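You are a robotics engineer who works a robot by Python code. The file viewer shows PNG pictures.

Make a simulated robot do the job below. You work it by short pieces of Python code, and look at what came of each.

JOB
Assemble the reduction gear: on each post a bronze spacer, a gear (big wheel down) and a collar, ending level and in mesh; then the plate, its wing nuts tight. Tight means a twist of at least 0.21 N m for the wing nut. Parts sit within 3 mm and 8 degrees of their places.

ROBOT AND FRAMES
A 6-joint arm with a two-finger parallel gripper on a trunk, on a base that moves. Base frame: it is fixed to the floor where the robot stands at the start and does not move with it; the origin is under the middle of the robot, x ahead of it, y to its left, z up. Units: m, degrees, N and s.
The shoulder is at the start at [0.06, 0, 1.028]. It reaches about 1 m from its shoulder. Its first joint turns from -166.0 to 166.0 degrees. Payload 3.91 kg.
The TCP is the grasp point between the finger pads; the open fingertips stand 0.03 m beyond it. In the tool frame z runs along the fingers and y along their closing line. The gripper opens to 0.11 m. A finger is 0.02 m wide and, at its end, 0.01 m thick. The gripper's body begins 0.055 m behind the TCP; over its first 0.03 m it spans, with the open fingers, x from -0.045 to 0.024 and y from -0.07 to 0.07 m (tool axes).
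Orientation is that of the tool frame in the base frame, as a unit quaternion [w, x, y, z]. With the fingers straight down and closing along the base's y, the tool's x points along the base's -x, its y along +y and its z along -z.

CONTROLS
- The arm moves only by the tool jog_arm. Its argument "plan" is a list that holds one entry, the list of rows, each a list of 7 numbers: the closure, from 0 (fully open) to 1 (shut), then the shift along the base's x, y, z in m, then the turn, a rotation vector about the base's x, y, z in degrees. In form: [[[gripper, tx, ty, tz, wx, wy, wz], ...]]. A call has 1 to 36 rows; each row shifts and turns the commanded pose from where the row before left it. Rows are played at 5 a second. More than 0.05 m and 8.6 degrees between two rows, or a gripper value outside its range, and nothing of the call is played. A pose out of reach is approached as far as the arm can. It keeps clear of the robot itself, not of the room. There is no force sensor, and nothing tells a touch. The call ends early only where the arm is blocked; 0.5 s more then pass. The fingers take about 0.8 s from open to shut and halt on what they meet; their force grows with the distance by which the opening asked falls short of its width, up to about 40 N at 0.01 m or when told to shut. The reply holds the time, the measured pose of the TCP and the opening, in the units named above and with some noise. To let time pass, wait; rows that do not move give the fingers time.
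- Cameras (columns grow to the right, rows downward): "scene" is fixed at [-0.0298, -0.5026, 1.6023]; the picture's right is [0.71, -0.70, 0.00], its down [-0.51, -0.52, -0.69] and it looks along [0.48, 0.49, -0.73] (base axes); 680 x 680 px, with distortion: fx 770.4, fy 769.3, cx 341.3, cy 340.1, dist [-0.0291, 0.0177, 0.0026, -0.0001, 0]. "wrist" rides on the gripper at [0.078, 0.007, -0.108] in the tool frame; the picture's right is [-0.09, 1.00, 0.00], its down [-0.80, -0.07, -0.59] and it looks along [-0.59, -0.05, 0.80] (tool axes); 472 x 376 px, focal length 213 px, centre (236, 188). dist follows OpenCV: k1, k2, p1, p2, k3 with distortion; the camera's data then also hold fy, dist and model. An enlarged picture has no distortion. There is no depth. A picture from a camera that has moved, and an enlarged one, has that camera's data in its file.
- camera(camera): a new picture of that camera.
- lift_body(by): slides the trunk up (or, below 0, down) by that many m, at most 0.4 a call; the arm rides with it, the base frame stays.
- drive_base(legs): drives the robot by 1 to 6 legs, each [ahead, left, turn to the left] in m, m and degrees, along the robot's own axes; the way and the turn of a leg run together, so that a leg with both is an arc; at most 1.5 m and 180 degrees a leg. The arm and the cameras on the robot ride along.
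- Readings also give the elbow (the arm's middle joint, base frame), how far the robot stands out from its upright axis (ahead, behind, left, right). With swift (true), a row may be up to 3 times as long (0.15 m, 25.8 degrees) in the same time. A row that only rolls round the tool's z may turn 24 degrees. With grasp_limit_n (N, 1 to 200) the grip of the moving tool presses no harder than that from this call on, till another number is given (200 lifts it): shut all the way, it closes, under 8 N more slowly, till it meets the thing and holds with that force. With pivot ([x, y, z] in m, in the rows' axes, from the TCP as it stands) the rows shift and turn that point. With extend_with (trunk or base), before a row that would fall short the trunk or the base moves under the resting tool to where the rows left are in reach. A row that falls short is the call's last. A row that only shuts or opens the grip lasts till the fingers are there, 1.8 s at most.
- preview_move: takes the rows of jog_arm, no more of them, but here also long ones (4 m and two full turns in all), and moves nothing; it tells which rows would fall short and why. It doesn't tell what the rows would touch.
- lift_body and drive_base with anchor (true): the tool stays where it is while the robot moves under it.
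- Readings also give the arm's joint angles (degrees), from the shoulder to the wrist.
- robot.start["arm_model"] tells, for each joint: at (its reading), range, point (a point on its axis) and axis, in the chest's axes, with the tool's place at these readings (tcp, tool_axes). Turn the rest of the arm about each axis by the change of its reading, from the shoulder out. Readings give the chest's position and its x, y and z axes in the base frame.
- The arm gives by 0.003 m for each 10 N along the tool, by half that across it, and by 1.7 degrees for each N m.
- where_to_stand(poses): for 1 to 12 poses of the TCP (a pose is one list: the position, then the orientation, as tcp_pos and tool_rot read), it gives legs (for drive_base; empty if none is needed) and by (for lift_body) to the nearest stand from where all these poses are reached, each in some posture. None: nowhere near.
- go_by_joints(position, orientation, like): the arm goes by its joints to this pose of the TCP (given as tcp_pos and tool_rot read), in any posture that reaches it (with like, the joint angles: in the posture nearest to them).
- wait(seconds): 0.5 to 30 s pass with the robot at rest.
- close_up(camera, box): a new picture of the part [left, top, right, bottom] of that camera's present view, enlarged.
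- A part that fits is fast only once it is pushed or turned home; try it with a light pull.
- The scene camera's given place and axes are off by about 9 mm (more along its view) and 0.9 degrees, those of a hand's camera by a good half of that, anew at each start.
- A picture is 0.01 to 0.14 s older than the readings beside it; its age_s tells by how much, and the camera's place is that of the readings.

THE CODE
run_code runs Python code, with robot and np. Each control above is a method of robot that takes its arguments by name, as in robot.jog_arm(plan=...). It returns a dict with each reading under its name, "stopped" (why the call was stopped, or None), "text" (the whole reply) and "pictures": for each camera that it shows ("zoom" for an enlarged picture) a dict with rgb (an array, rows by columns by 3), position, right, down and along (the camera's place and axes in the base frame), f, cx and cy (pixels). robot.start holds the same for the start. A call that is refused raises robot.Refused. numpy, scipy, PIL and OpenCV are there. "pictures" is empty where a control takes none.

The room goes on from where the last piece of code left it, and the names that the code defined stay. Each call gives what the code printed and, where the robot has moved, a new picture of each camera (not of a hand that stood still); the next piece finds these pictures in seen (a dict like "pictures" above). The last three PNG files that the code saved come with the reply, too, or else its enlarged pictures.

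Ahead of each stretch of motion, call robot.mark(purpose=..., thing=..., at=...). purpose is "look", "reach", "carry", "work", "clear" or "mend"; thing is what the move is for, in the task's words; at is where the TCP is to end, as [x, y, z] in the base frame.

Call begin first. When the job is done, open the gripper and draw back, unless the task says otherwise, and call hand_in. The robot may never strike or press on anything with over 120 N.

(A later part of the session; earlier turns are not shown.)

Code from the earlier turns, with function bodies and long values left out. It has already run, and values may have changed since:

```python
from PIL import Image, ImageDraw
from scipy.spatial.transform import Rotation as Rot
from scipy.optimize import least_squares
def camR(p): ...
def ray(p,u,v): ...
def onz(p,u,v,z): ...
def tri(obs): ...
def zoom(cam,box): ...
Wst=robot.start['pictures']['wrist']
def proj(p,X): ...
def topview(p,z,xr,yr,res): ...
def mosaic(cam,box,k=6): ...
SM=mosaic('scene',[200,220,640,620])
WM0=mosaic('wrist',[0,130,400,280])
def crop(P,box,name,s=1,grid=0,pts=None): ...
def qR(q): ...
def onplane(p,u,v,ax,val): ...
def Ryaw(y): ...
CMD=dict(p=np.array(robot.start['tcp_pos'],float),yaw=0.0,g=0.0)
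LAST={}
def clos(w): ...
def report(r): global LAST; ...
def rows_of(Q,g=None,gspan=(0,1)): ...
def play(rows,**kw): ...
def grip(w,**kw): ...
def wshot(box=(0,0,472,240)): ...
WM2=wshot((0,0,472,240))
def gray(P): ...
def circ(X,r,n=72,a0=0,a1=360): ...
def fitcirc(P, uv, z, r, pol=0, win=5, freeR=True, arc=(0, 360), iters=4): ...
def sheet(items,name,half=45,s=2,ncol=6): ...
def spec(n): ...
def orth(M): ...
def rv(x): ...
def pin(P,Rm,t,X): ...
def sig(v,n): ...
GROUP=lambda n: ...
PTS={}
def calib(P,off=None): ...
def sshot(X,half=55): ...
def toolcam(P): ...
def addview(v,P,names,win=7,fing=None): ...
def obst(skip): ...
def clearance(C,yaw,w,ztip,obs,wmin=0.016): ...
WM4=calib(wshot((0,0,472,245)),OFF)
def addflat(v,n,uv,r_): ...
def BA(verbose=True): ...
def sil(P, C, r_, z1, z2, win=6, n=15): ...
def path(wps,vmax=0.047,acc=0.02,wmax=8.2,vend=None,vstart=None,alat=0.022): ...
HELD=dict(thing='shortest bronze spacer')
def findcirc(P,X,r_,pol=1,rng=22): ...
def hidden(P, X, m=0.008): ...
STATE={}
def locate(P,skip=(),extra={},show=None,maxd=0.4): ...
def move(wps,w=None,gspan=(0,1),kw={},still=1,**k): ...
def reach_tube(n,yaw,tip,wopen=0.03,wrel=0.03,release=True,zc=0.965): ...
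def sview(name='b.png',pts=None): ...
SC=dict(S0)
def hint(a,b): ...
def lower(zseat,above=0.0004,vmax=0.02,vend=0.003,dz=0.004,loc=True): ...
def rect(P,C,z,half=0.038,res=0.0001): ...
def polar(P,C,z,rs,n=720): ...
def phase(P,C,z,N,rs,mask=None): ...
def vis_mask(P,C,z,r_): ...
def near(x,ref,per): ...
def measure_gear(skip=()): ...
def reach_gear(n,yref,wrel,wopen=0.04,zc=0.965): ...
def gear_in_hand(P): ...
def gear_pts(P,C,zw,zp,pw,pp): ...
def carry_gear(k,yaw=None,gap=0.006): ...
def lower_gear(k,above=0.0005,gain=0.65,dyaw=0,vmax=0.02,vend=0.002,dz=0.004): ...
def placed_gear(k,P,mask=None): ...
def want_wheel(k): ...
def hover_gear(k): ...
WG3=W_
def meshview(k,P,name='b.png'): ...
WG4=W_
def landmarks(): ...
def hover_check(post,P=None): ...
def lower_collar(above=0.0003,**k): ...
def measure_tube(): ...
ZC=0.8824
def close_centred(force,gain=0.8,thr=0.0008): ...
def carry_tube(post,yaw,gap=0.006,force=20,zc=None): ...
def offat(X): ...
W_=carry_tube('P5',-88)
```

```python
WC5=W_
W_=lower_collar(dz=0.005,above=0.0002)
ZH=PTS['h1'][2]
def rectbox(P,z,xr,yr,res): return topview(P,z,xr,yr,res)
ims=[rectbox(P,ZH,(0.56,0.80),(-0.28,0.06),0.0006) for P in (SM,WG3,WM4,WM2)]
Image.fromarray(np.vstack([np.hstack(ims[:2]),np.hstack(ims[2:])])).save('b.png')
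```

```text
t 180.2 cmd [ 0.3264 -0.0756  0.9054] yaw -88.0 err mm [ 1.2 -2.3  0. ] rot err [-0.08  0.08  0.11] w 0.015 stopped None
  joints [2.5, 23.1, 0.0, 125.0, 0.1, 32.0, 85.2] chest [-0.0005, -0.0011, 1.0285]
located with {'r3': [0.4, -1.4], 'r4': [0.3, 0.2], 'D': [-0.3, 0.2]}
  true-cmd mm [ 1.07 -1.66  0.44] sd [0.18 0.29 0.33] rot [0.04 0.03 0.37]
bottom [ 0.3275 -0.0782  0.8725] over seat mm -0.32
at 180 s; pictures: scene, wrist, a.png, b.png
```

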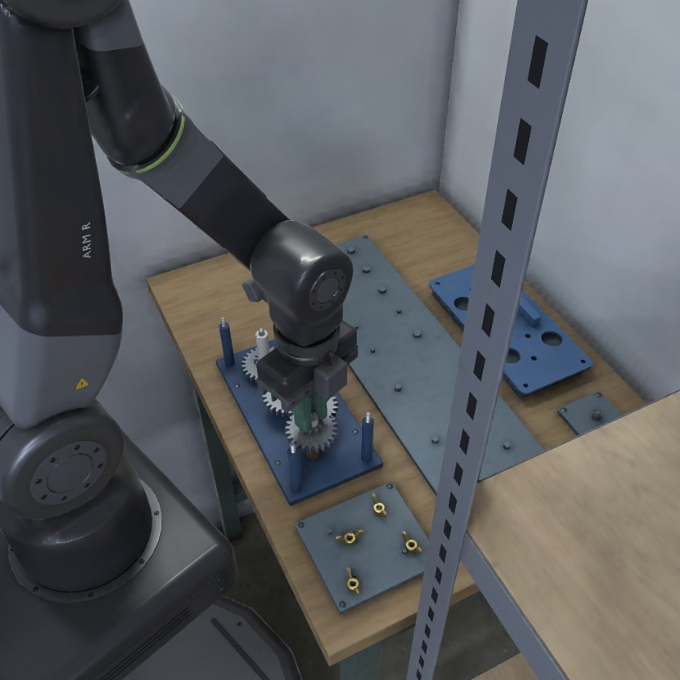

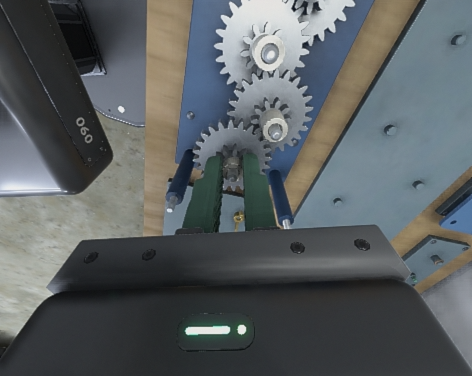

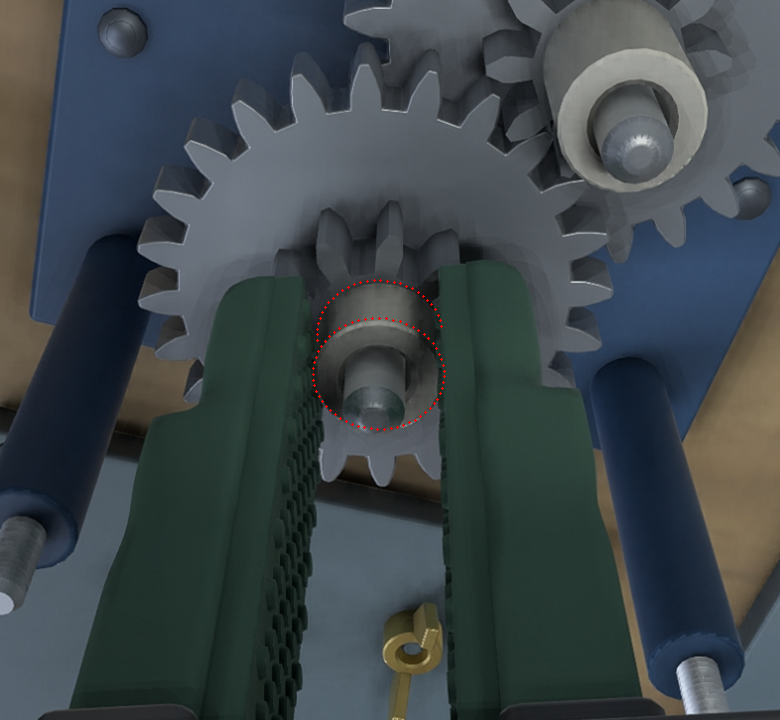

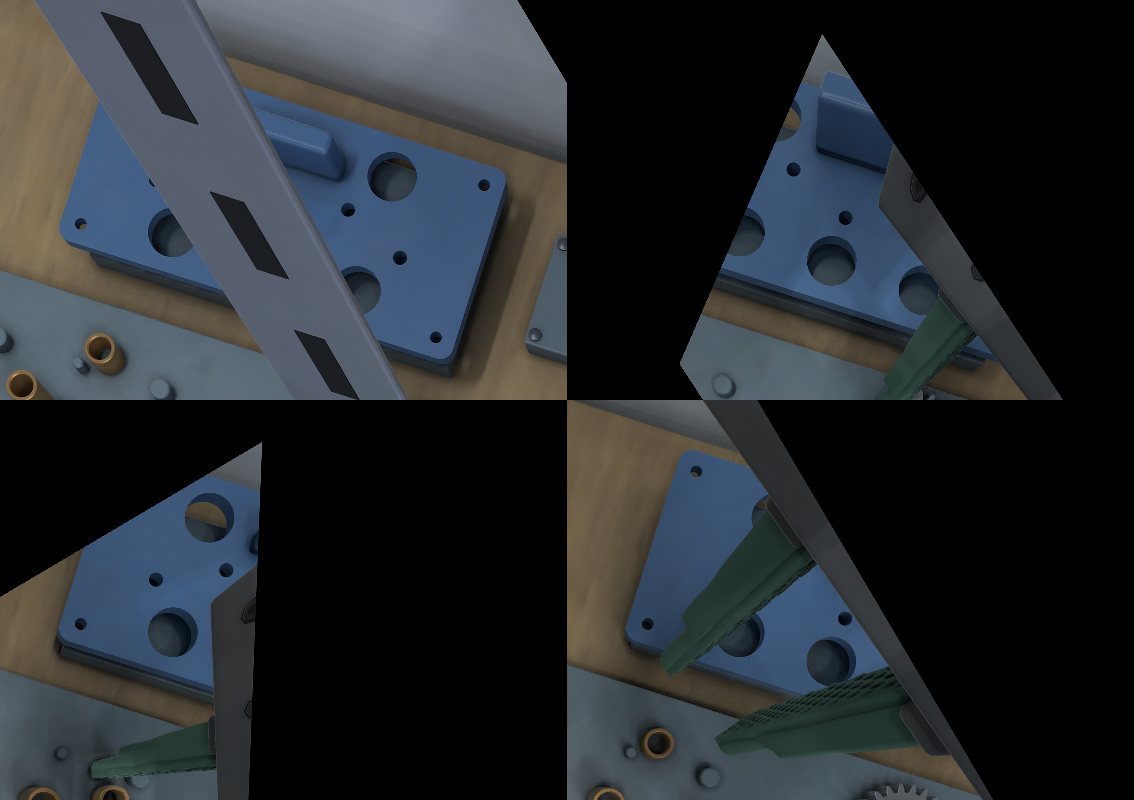

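```python
th=np.arctan2(*((PTS['B']-PTS['A'])+(PTS['C']-PTS['D']))[1::-1]);th2=np.arctan2(*((PTS['A']-PTS['D'])+(PTS['B']-PTS['C']))[1::-1])-np.pi/2;print(np.degrees([th,th2]))
TH=(th*0.2+th2*0.8);EV=np.array([np.cos(TH),np.sin(TH),0]);EU=np.array([-np.sin(TH),np.cos(TH),0])
vu=lambda X:np.round([X[:2]@EV[:2],X[:2]@EU[:2]]+list(X[2:]),4)
W0c=dict(Wst);W0c.update({k:WM0[k] for k in ['position','right','down','along']})
for uv in [(268,23),(248,103)]: print('left wall foot',vu(onz(W0c,*uv,0)))
print('bench corner',vu(onz(W0c,259.5,185,0.80)))
for uv in [(437,190),(147,279),(645,403),(520,277)]: print('bench',uv,vu(onz(SC,*uv,0.80)))
for uv in [(460,0),(439,185)]:
    o,d=ray(SC,*uv);print('corner ray',vu(o),vu(d),[vu(o+d*(u_-o@EU)/(d@EU)) for u_ in (0.43,0.44,0.45,0.46)])
for n in ['A','B','C','D','P1','P2','P3','P4','P5','h1']: print(n,vu(PTS[n]))
crop(SM,[1750,350,2300,900],'a.png',s=2,grid=50)
crop(WG3,[2000,900,2832,1440],'b.png',s=1.3,grid=100)
Z=calib(mosaic('scene',[385,100,495,210]));crop(Z,[0,0,660,660],'c.png',grid=100)
```

```text
[-17.6614 -17.7   ]
left wall foot [-0.0827  0.4599  0.    ]
left wall foot [0.2707 0.4604 0.    ]
bench corner [0.2449 0.4491 0.8   ]
bench (437, 190) [0.7745 0.4463 0.8   ]
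bench (147, 279) [0.2459 0.446  0.8   ]
bench (645, 403) [ 0.771 -0.093  0.8  ]
bench (520, 277) [0.7697 0.1901 0.8   ]
corner ray [ 0.1176 -0.4919  1.6029] [ 0.534   0.7569 -0.3767] [array([0.768 , 0.43  , 1.1442]), array([0.775 , 0.44  , 1.1392]), array([0.7821, 0.45  , 1.1342]), array([0.7891, 0.46  , 1.1292])]
corner ray [ 0.1176 -0.4919  1.6029] [ 0.4733  0.6727 -0.5688] [array([0.7662, 0.43  , 0.8235]), array([0.7732, 0.44  , 0.815 ]), array([0.7802, 0.45  , 0.8065]), array([0.7873, 0.46  , 0.7981])]
A [0.2966 0.2136 0.8974]
B [0.3924 0.2135 0.8975]
C [ 0.3923 -0.0099  0.8974]
D [ 0.2966 -0.0101  0.8974]
P1 [0.3355 0.1785 0.8915]
P2 [0.3534 0.1401 0.8915]
P3 [0.3355 0.1015 0.8915]
P4 [0.3534 0.0631 0.8915]
P5 [0.3354 0.0248 0.8915]
h1 [0.6308 0.2137 0.8228]
at 180 s; pictures: a.png, b.png, c.png
```

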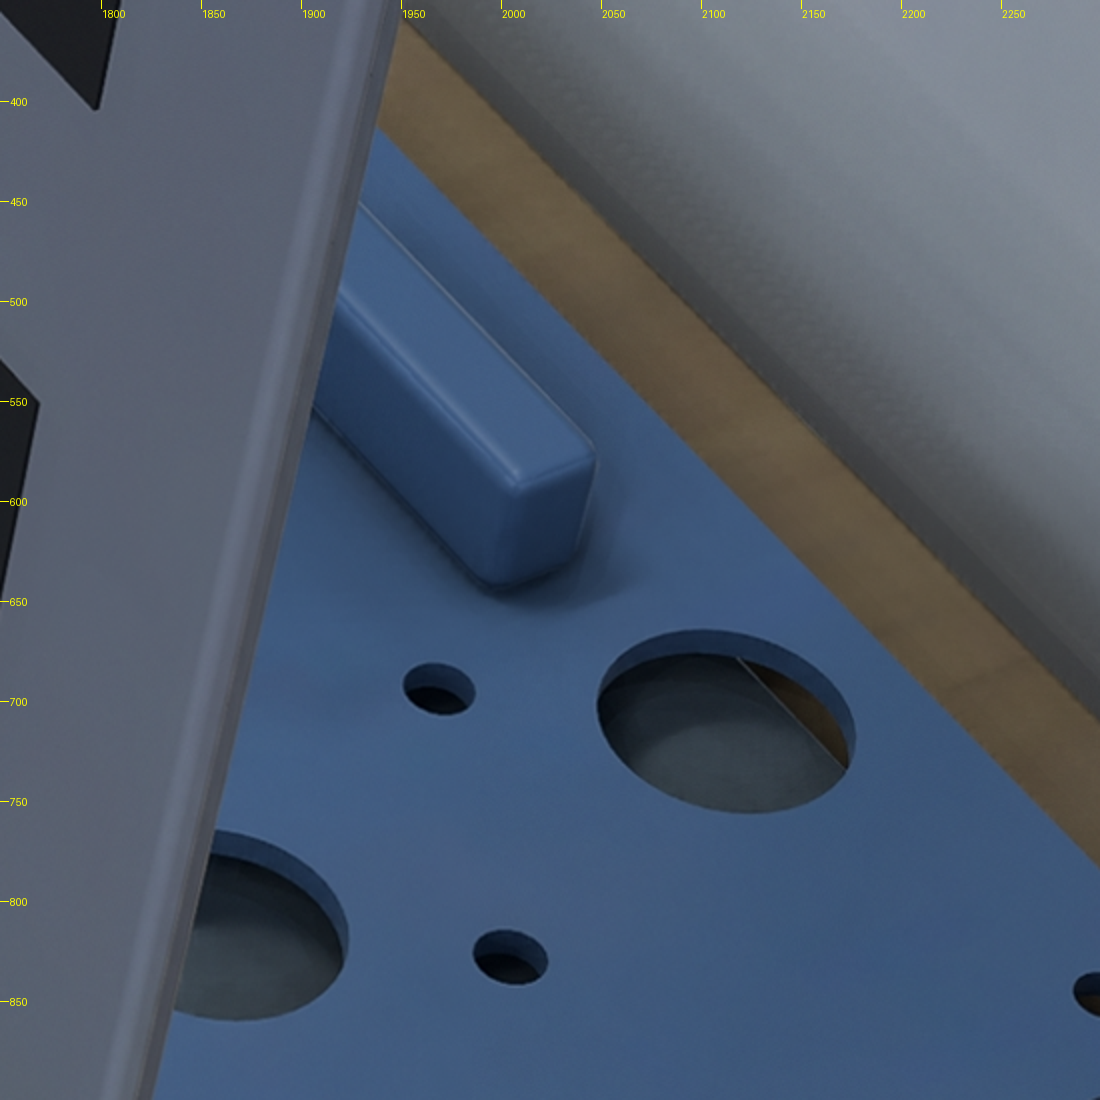

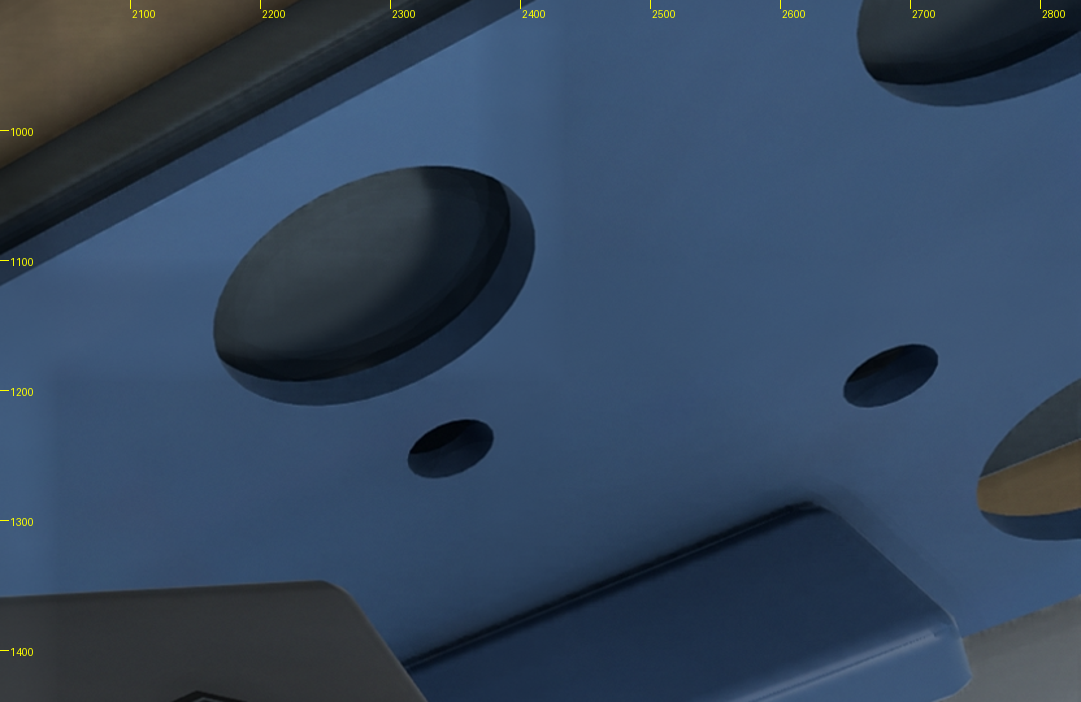

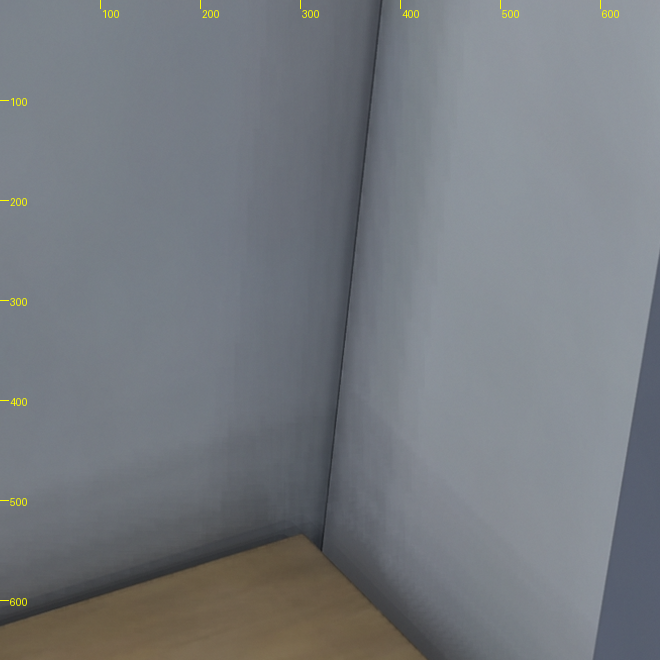

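```python
dv=PTS['h1']-PTS['A'];dv[2]=0;print(vu(dv))
HOL={}
for n,src,r_ in [('h1','A',.0035),('h2','B',.0035),('h3','C',.0035),('h4','D',.0035)]+[('q%d'%i,'P%d'%i,.0042) for i in range(1,6)]:
    X=PTS[src]+dv;X[2]=ZH;out=[]
    for P,nm in [(SM,'S'),(WM2,'W2'),(WM4,'W4'),(WG3,'G3'),(WG4,'G4')]:
        u,v=proj(P,X)[0]
        if nm!='S' and hidden(P,X,0.005): continue
        c,rr,res,Y,sc=findcirc(P,X,r_,1,rng=14)
        if res<0.35 and sc>0.7: out.append((nm,np.round(vu(Y-X)[:2]*1e3,2).tolist(),round(rr*1e3,2)))
    HOL[n]=X;print(n,vu(X),out)
print('near-right base corner',vu(onz(SM,1996,647,ZH)),'far-right base',vu(onz(SM,2040,627,ZH)),'near-left base',vu(onz(WG3,2626,1283,ZH)))
b=onz(SM,1996,647,ZH);o,d=ray(SM,2007,592);t=(b[:2]-o[:2])@d[:2]/(d[:2]@d[:2]);print('top',vu(o+d*t))
b=onz(WG3,2626,1283,ZH);o,d=ray(WG3,2732,1385);t=(b[:2]-o[:2])@d[:2]/(d[:2]@d[:2]);print('top',vu(o+d*t))
Tt=toolcam(WM0)
W0t=dict(Wst);W0t.update({k:Tt[k] for k in ['position','right','down','along']})
for uv in [(379,226),(409,272),(402,281),(471,365),(78,240),(48,287),(0,360)]: print(uv,onplane(W0t,*uv,0,0.024))
```

```text
[0.3343 0.0001 0.    ]
h1 [0.6308 0.2137 0.8228] [('S', [0.0, 0.0], np.float64(3.49)), ('W2', [0.0, 0.0], np.float64(3.51)), ('W4', [-0.0, 0.0], np.float64(3.54))]
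h2 [0.7267 0.2136 0.8228] [('W2', [0.2, 0.1], np.float64(3.51))]
h3 [ 0.7266 -0.0099  0.8228] [('S', [-0.0, -0.0], np.float64(3.51))]
h4 [ 0.6308 -0.01    0.8228] [('S', [-0.1, -0.0], np.float64(3.51)), ('G4', [-0.8, 0.1], np.float64(3.52))]
q1 [0.6698 0.1786 0.8228] [('W4', [0.1, 0.2], np.float64(4.23))]
q2 [0.6877 0.1402 0.8228] [('G3', [0.8, 0.1], np.float64(4.24))]
q3 [0.6698 0.1016 0.8228] [('G3', [0.6, 0.1], np.float64(4.23))]
q4 [0.6877 0.0632 0.8228] [('S', [0.0, 0.3], np.float64(4.18))]
q5 [0.6696 0.0249 0.8228] [('S', [0.0, 0.1], np.float64(4.2))]
near-right base corner [0.7026 0.0733 0.8228] far-right base [0.7159 0.0741 0.8228] near-left base [0.7033 0.1307 0.8228]
top [0.7021 0.0738 0.8409]
top [0.7034 0.1303 0.8418]
(379, 226) [ 0.024   0.0545 -0.0564]
(409, 272) [ 0.024   0.0537 -0.0739]
(402, 281) [ 0.024   0.0503 -0.0764]
(471, 365) [ 0.024   0.053  -0.0946]
(78, 240) [ 0.024  -0.0553 -0.0555]
(48, 287) [ 0.024  -0.0534 -0.0739]
(0, 360) [ 0.024  -0.0519 -0.0921]
at 180 s; pictures: none, as the robot has not moved
```

```python
for n in HOL: PTS[n]=HOL[n].copy() if n!='h1' else PTS['h1']
def landmarks():
    L={n:(PTS[n],0.0039,0,1.5) for n in ['r1','r2','r3','r4','t1','t2','t4','n1','n2'] if not(STATE.get('plate') and n[0]=='r')}
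    if not STATE.get('plate'): L.update({n:(PTS[n],0.0035 if n[0]=='h' else 0.0042,1,0.5) for n in HOL})
    L.update({n:(PTS[n],0.00195,-1,0.6) for n in 'ABCD' if n not in STATE.get('nuts',[])})
    return L
YP=np.degrees(TH)-90
HC=EV*0.709+EU*0.102;T=HC+[0,0,ZH+0.0025+0.03];C=T-offat(T);p0=CMD['p'].copy();y0=CMD['yaw']
pv=robot.preview_move(plan=[[[0.7,0,0,0.06,0,0,0],[0.7,float(C[0]-p0[0]),float(C[1]-p0[1]),0,0,0,float(YP-y0)],[0.7,0,0,float(C[2]-p0[2]-0.06),0,0,0]]]);print(pv['text'])
```

```text
every row is in reach
at 180 s; pictures: scene, wrist
```

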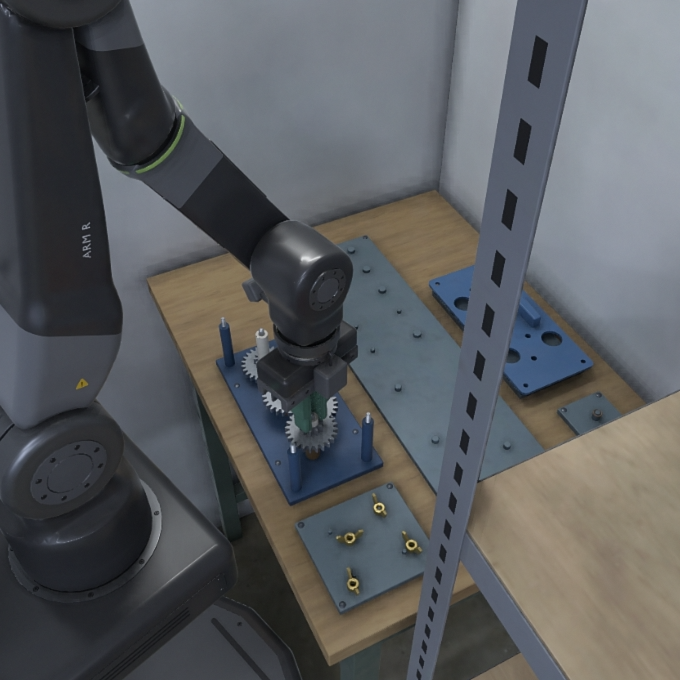

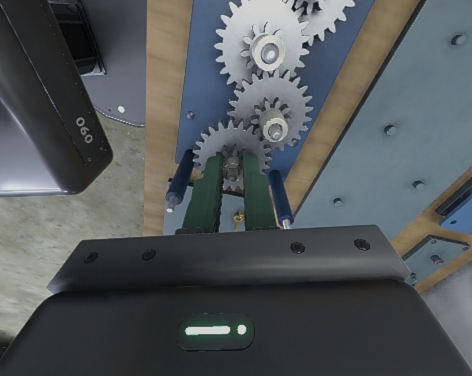

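```python
robot.mark(purpose='clear',thing=HELD['thing'],at=[p0[0],p0[1],0.95]);grip(0.03)
robot.mark(purpose='reach',thing='plate',at=T.tolist())
move([((p0[0],p0[1],0.965),y0,(0.03,0.04)),((C[0],C[1],0.935),YP,(0.07,0.045)),(C,YP)],w=0.03,vend=0.005,acc=0.016)
HELD.clear();HELD.update(thing='plate')
WPL=locate(calib(wshot((0,0,472,245))))
print('handle in tool',WPL['R'].T@(HC+[0,0,ZH]-WPL['p']))
crop(WPL,[600,0,2200,1470],'a.png',s=0.7)
S_=sview(pts=np.concatenate([circ([*PTS['P%d'%i][:2],ZC],0.008,24) for i in (1,2,3,4,5)]));SFIN=S_
```

```text
t 181.0 cmd [ 0.3264 -0.0756  0.9054] yaw -88.0 err mm [ 1.7 -2.4 -0.3] rot err [-0.08  0.08  0.11] w 0.03 stopped None
  joints [2.5, 23.2, 0.0, 124.9, 0.1, 32.0, 85.2] chest [-0.0003, -0.0011, 1.0284]
t 185.8 cmd [ 0.7056 -0.1171  0.8547] yaw -107.7 err mm [ 0.4 -1.8  1.4] rot err [0.28 0.2  0.29] w 0.03 stopped None
  joints [4.8, 62.1, 0.0, 55.4, 0.2, 62.6, 102.5] chest [0.0025, 0.0007, 1.0292]
located with {'q1': [0.1, 0.0], 'q2': [-0.2, -0.1]}
  true-cmd mm [ 0.29 -1.56  1.3 ] sd [0.2  0.1  0.43] rot [0.12 0.24 0.31]
handle in tool [0.0005 0.0006 0.0332]
at 186 s; pictures: scene, wrist, a.png, b.png
```

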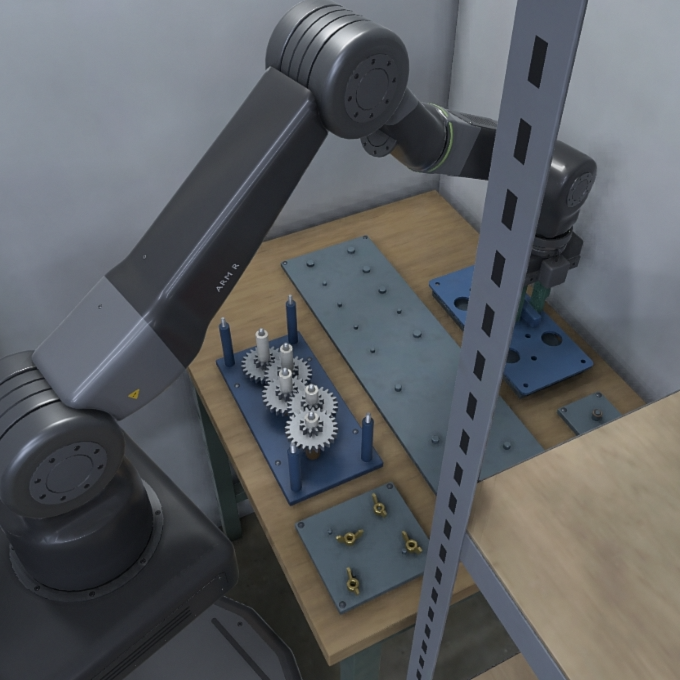

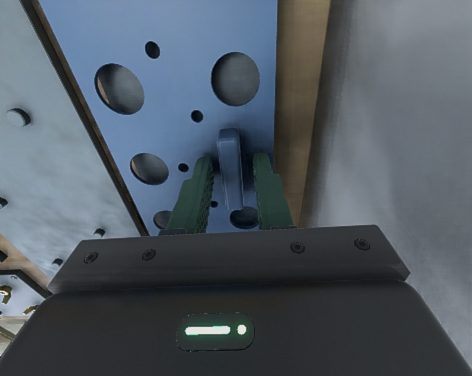

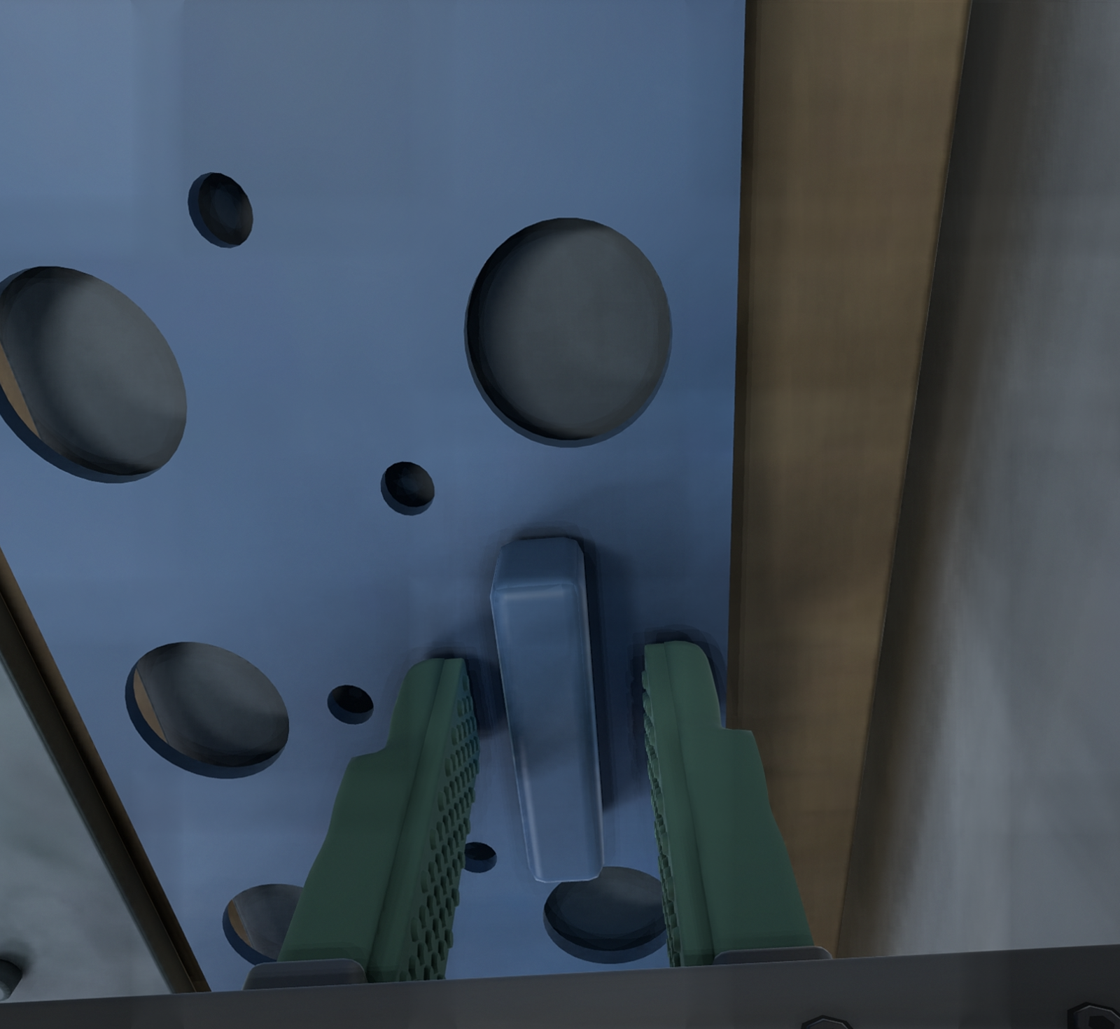

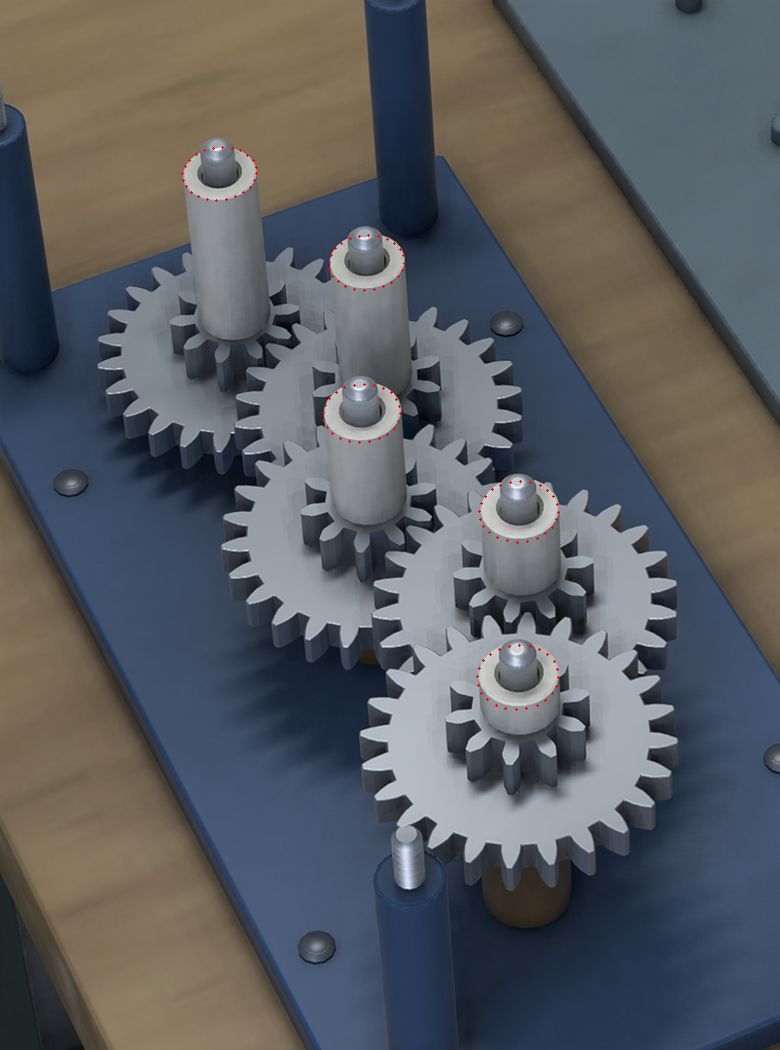

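```python
WIN={}
for n,uv in dict(o1=(1412,475),o2=(720,535),o3=(897,1015)).items():
    X=onz(WPL,*uv,ZH);c,rr,res,Y,sc=findcirc(WPL,X,0.015,0,rng=12);WIN[n]=Y;print(n,vu(Y),rr,res,sc)
for n,uv in dict(o5=(2112,710)).items():
    X=onz(SM,*uv,ZH);c,rr,res,Y,sc=findcirc(SM,X,0.015,0,rng=12);WIN[n]=Y;print(n,vu(Y),rr,res,sc)
grip(0,grasp_limit_n=40)
WPL2=locate(calib(wshot((0,0,472,245))))
HELD['hc']=WPL2['R'].T@(HC+[0,0,ZH]-WPL2['p']);print('handle in tool',HELD['hc'])
assert 0.011<LAST['width']<0.016
```

```text
o1 [0.7147 0.1594 0.8228] 0.0148748963173973 0.03753110478080992 0.56718993
o2 [0.6429 0.1594 0.8228] 0.0148583811493416 0.016053627447759847 0.60218465
o3 [0.6428 0.1017 0.8228] 0.014860747711440813 0.019745784710819236 0.92476016
o5 [0.7146 0.0443 0.8228] 0.014859765760161615 0.007939963833078505 0.979542
t 186.6 cmd [ 0.7056 -0.1171  0.8547] yaw -107.7 err mm [ 0.1 -0.9  0.5] rot err [-0.07  0.09 -0.13] w 0.0137 stopped None
  joints [4.7, 62.1, 0.0, 55.5, -0.1, 62.3, 103.1] chest [0.0025, 0.0007, 1.0292]
located with {'q1': [0.1, -0.3], 'q2': [-0.4, -0.1], 'q3': [0.1, 0.5]}
  true-cmd mm [-0.3  -0.86  1.61] sd [0.16 0.11 0.35] rot [-0.11  0.12 -0.03]
handle in tool [0.0001 0.0013 0.0335]
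at 187 s; pictures: scene, wrist, 2477_zoom.png, 2478_zoom.png, 2479_zoom.png
```

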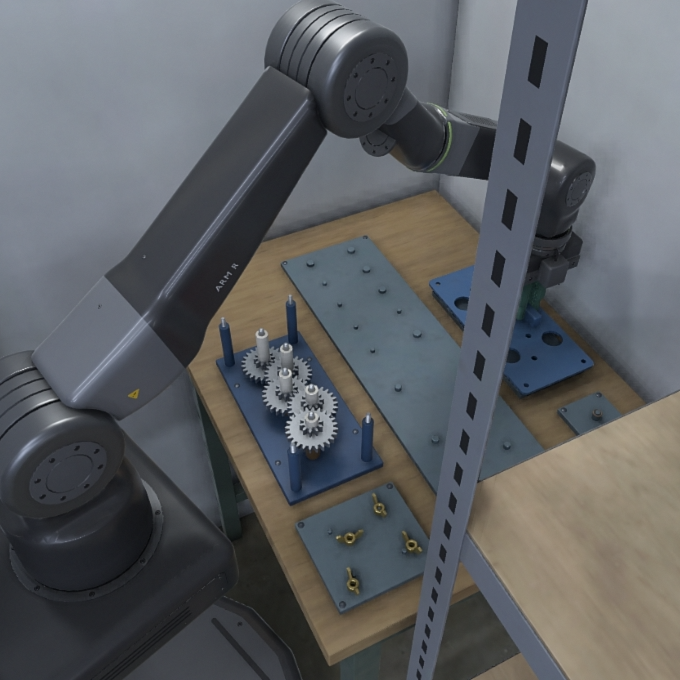

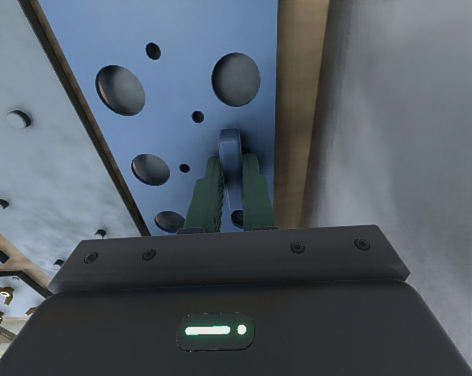

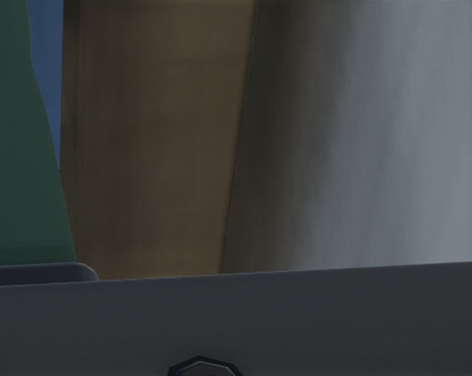

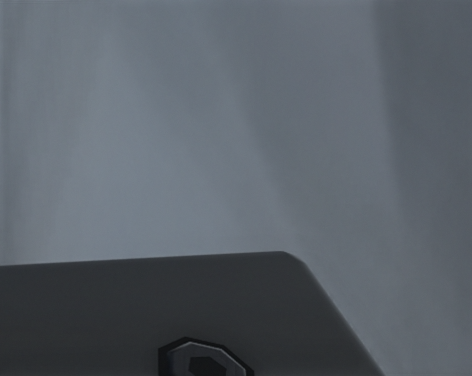

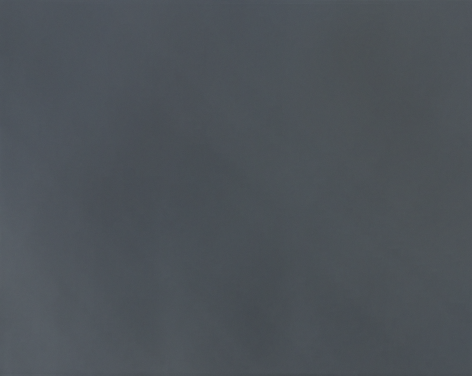

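```python
WIN['o4']=EV*0.6428+EU*0.0442+[0,0,ZH]
PF={n:(PTS[n]-HC-[0,0,ZH],0.0035 if n[0]=='h' else 0.0042) for n in HOL}
PF.update({n:(X-HC-[0,0,ZH],0.01486) for n,X in WIN.items()})
HT0=HC-dv
STATE['plate']=True
T=HT0+[0,0,0.8974+0.015+0.005]-Ryaw(YP)@HELD['hc'];C=T-offat(T);p0=CMD['p'].copy()
robot.mark(purpose='carry',thing='plate',at=[T[0],T[1],0.9215])
move([((p0[0],p0[1],0.975),YP,(0.085,0.09)),((C[0],C[1],0.975),YP,(0.04,0.02)),(C,YP)],vmax=0.04,acc=0.012,vstart=0.007,vend=0.006)
def plate_pose(views,t0,R0_=np.eye(3),rng=14,show=None):
    # pose of the plate (top face frame at the handle centre) from circles in calibrated views
    x=np.zeros(6);it=[]
    for rnd in range(2):
        Rp,tp=rv(x[:3])@R0_,t0+x[3:];ob=[];it=[]
        for P in views:
            for n,(X,r_) in PF.items():
                Xw=Rp@X+tp;u,v=proj(P,Xw)[0];H,W=P['rgb'].shape[:2]
                if not(25<u<W-25 and 25<v<H-25): continue
                if P['cam']=='wrist' and hidden(P,Xw,r_*0.8): continue
                c,rr,res,Y,sc=findcirc(P,Xw,r_,0,rng=rng if rnd==0 else 3)
                ok=res<0.3 and sc>0.55 and abs(rr/r_-1)<0.03
                if ok: ob.append((P,n,X,c))
                it.append((P,c,'%s %s %.2f %.2f'%(n,'ok' if ok else 'X',sc,res),proj(P,circ(Y,rr))))
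        def f(x):
            Rp,tp=rv(x[:3])@R0_,t0+x[3:];return np.concatenate([x[:3]/0.02,x[3:]/0.004]+[(proj(P,Rp@X+tp)[0]-c)/0.3 for P,n,X,c in ob])
        o=least_squares(f,x,loss='soft_l1',x_scale=1e-3);x=o.x
    Rp,tp=rv(x[:3])@R0_,t0+x[3:];sd=np.sqrt(np.diag(np.linalg.inv(o.jac.T@o.jac)))
    print(' res',{n:np.round(proj(P,Rp@X+tp)[0]-c,1).tolist() for P,n,X,c in ob});print(' sd',np.round(np.degrees(sd[:3]),2),np.round(sd[3:]*1e3,2))
    if show: sheet(it,show,half=60,s=1.25,ncol=8)
    return Rp,tp
def plate_report(Rp,tp):
    print(' rot (v,u,z) deg',np.round(vu(Rot.from_matrix(Rp).as_rotvec(degrees=True)),2),'handle off mm',np.round((tp-HT0)[:2]*1e3,2),'top z %.4f'%tp[2])
    for h,s in zip(['h1','h2','h3','h4'],'ABCD'): print('  ',s,'hole - stud mm',np.round((Rp@PF[h][0]+tp-PTS[s])*1e3,2))
def splate(): return calib(mosaic('scene',[200,265,400,485]))
SP=splate();Rp,tp=plate_pose([SP],CMD['p']+offat(0)+Ryaw(YP)@HELD['hc'],show='b.png',rng=20);plate_report(Rp,tp)
crop(SP,[0,0,1200,1320],'a.png',s=0.85)
```

```text
t 190.5 cmd [ 0.3858 -0.0153  0.9503] yaw -107.7 err mm [ 0.1 -1.5  1.6] rot err [0.   0.   0.03] w 0.0137 stopped None
  joints [-8.7, 20.3, 0.0, 115.0, -0.1, 44.6, 116.5] chest [0.0021, 0.0006, 1.0275]
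 res {'h1': [-0.4, -0.2], 'h3': [0.1, -0.3], 'h4': [0.0, 0.0], 'q1': [0.1, 0.1], 'q2': [-0.1, 0.1], 'q3': [0.4, 0.3], 'q4': [0.3, 0.7], 'q5': [-0.2, 0.4], 'o2': [0.2, -0.1], 'o3': [0.0, -0.1], 'o5': [-0.3, -0.3], 'o4': [-0.1, -0.2]}
 sd [0.05 0.07 0.02] [0.21 0.27 0.37]
 rot (v,u,z) deg [ 0.01 -0.17  0.01] handle off mm [ 0.03 -0.09] top z 0.9192
   A hole - stud mm [ 0.02 -0.09 21.51]
   B hole - stud mm [ 0.02 -0.08 21.77]
   C hole - stud mm [ 0.04 -0.09 21.77]
   D hole - stud mm [ 0.04 -0.1  21.5 ]
at 191 s; pictures: scene, wrist, b.png, a.png
```

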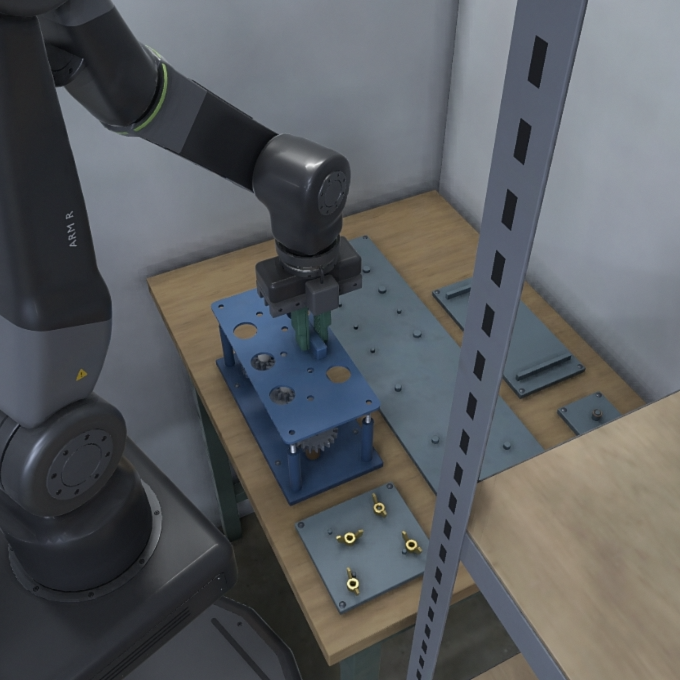

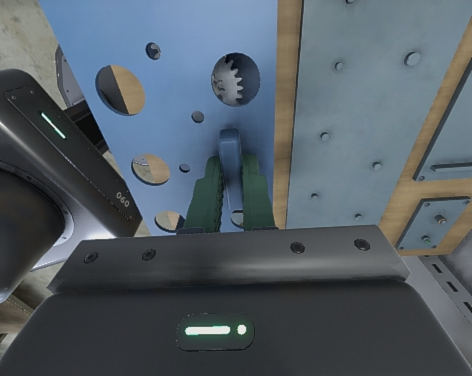

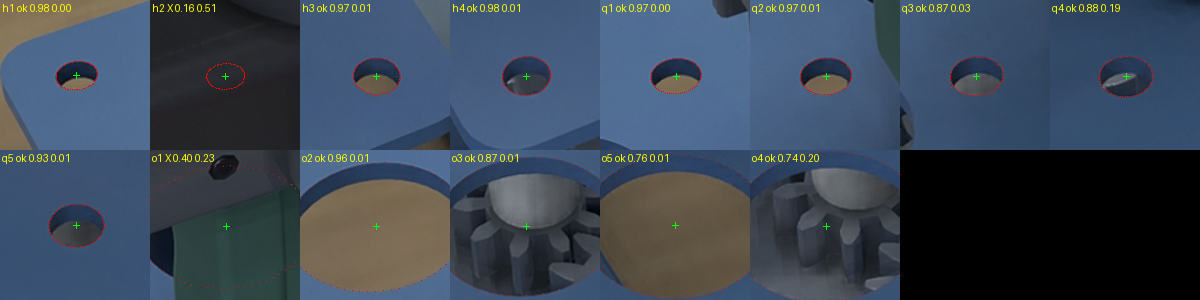

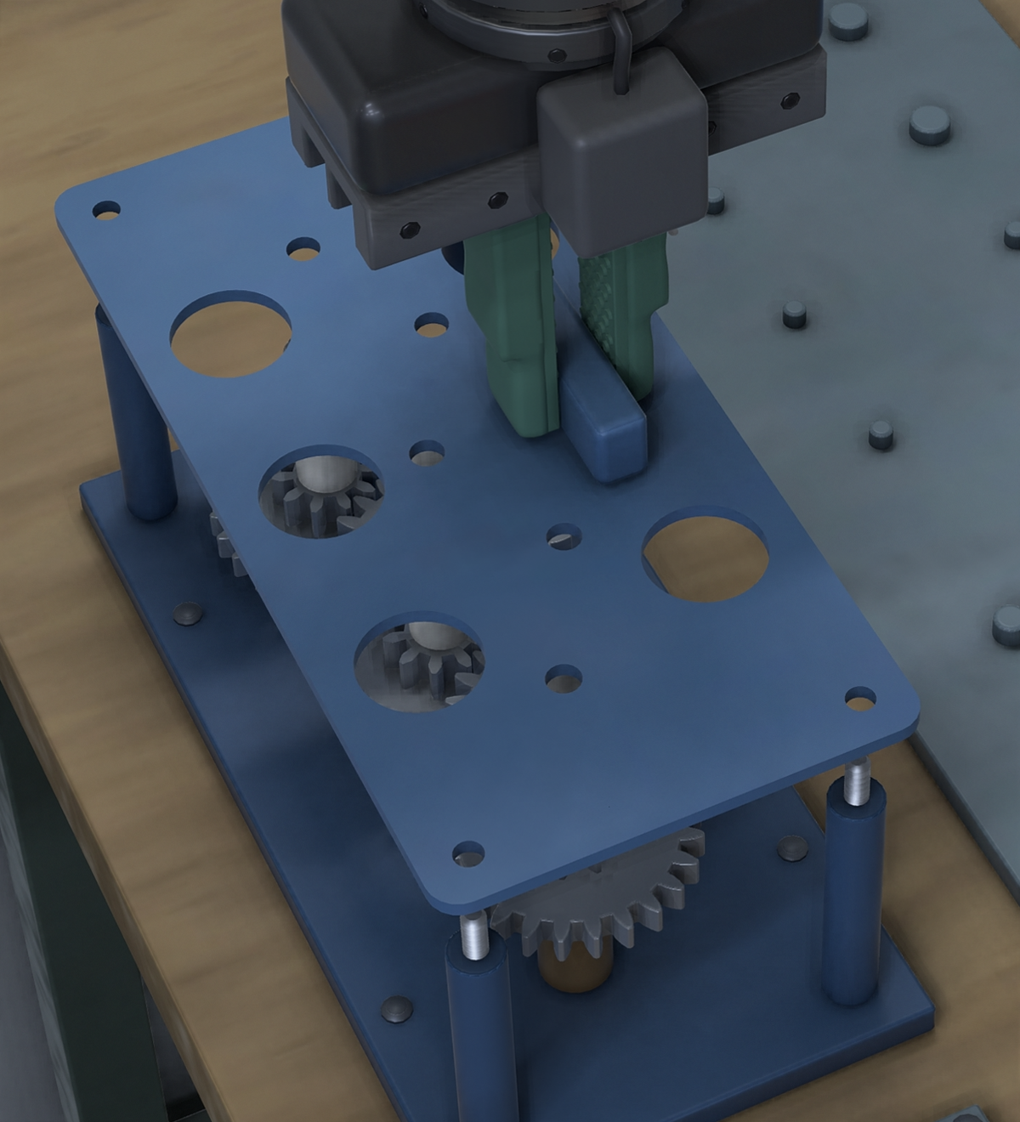

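```python
def zon(P,uv,C):
    o,d=ray(P,*uv);t=(C[:2]-o[:2])@d[:2]/(d[:2]@d[:2]);return (o+d*t)[2]
for s in 'CD':
    best=max([(findcirc(SM,np.array([*PTS[s][:2],z]),0.0069,0,rng=0)[4],z) for z in np.arange(0.879,0.888,0.0003)]);print(s,best)
X=Rp@PF['o2'][0]+tp;print([(round(dz*1e3,1),round(findcirc(SP,X-[0,0,dz],0.01486,0,rng=0)[4],2)) for dz in np.arange(0.003,0.0056,0.0005)])
C=CMD['p']+[0,0,0.8974+0.002+0.004-tp[2]]
move([(C,YP)],vmax=0.008,acc=0.004,vend=0.002)
SP=splate();Rp,tp=plate_pose([SP],tp+[0,0,0.8974+0.006-tp[2]],rng=10);plate_report(Rp,tp)
crop(SP,[400,650,1150,1250],'a.png',s=1.4)
```

```text
C (np.float32(0.75885034), np.float64(0.8831999999999995))
D (np.float32(0.69728553), np.float64(0.8831999999999995))
[(np.float64(3.0), np.float32(0.44)), (np.float64(3.5), np.float32(0.52)), (np.float64(4.0), np.float32(0.51)), (np.float64(4.5), np.float32(0.45)), (np.float64(5.0), np.float32(0.23)), (np.float64(5.5), np.float32(0.14))]
t 191.8 cmd [ 0.3858 -0.0153  0.9345] yaw -107.7 err mm [-0.2 -1.3  1.5] rot err [0.   0.   0.03] w 0.0137 stopped None
  joints [-8.6, 22.5, 0.0, 116.0, -0.1, 41.5, 116.5] chest [0.0021, 0.0007, 1.0275]
 res {'h1': [-0.4, -0.3], 'h3': [0.1, -0.4], 'h4': [0.0, -0.0], 'q1': [0.1, 0.1], 'q2': [-0.1, 0.1], 'q3': [0.5, 0.3], 'q4': [0.4, 0.8], 'q5': [-0.3, 0.5], 'o2': [0.2, -0.1], 'o3': [0.0, 0.0], 'o5': [-0.3, -0.3], 'o4': [-0.2, -0.2]}
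 sd [0.05 0.08 0.02] [0.21 0.28 0.38]
 rot (v,u,z) deg [-0.   -0.15 -0.  ] handle off mm [-0.5 -0.6] top z 0.9033
   A hole - stud mm [-0.5  -0.6   5.64]
   B hole - stud mm [-0.5  -0.6   5.87]
   C hole - stud mm [-0.51 -0.6   5.91]
   D hole - stud mm [-0.51 -0.6   5.66]
at 192 s; pictures: scene, wrist, a.png
```

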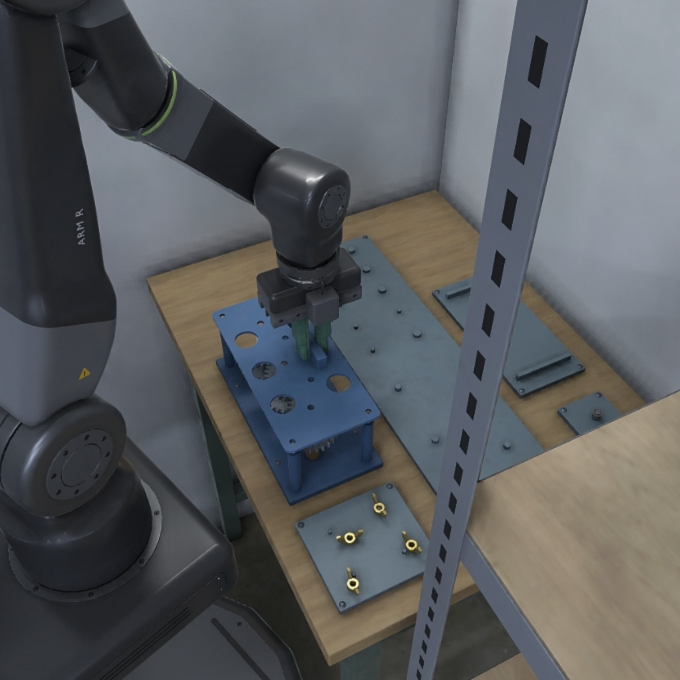

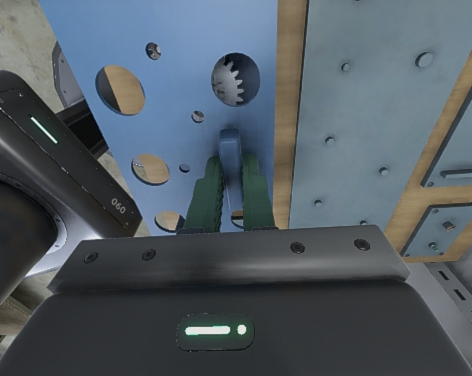

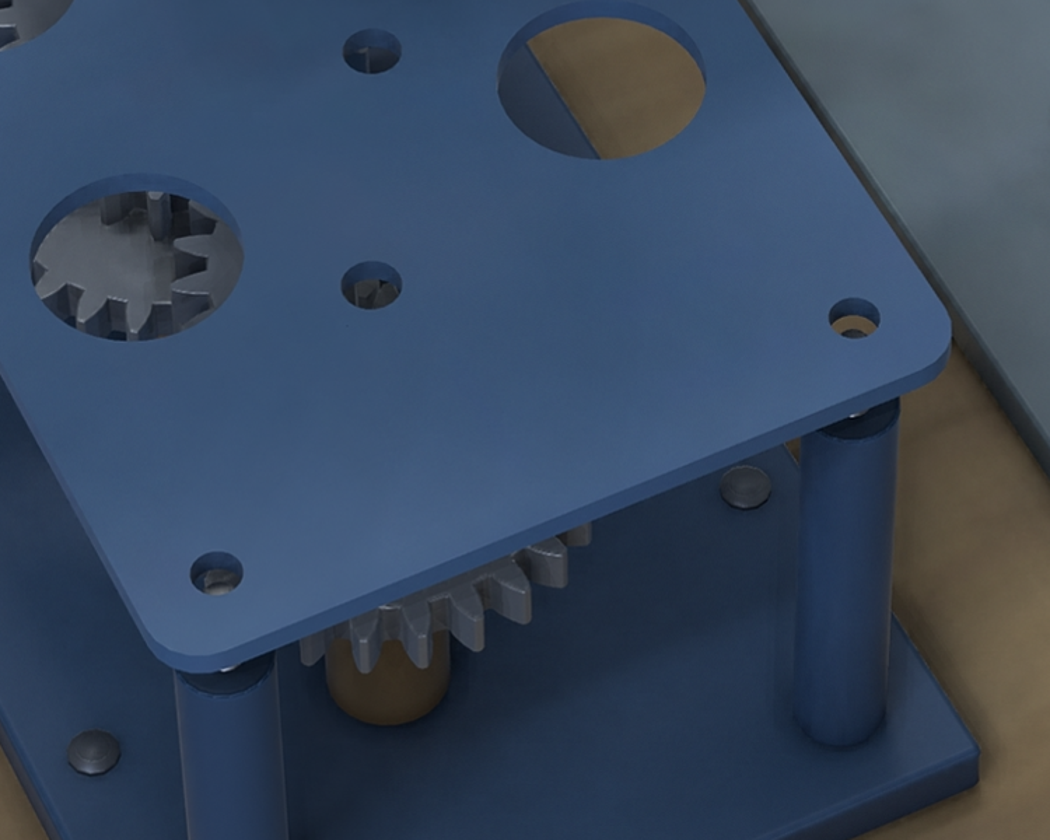

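```python
C=CMD['p']+[0.00035,0.0004,0.8873-tp[2]]
move([((C[0],C[1],CMD['p'][2]-0.0007),YP,0.0005),(C,YP)],vmax=0.0035,acc=0.002,vstart=0.0012,vend=0.0012)
SP=splate();Rp,tp=plate_pose([SP],np.array([*HT0[:2],0.8875]),rng=14);plate_report(Rp,tp)
crop(SP,[0,150,1200,1320],'a.png',s=0.9)
```

```text
t 193.7 cmd [ 0.3862 -0.0149  0.9185] yaw -107.7 err mm [ 0.6 -2.1  2.1] rot err [-0.07  0.09 -0.03] w 0.0137 stopped None
  joints [-8.8, 24.9, 0.0, 116.6, -0.1, 38.5, 116.6] chest [0.002, 0.0006, 1.0275]
 res {'q1': [-0.0, 0.3], 'q2': [-0.1, -0.3], 'q5': [-0.1, 0.2], 'o2': [0.1, -0.1], 'o3': [0.0, 0.1], 'o5': [0.1, 0.0], 'o4': [0.0, -0.2]}
 sd [0.07 0.1  0.03] [0.32 0.42 0.6 ]
 rot (v,u,z) deg [-0.02  0.07  0.07] handle off mm [0.06 0.25] top z 0.8878
   A hole - stud mm [-0.09  0.2  -9.62]
   B hole - stud mm [-0.06  0.31 -9.75]
   C hole - stud mm [ 0.19  0.23 -9.63]
   D hole - stud mm [ 0.16  0.12 -9.51]
at 194 s; pictures: scene, wrist, a.png
```

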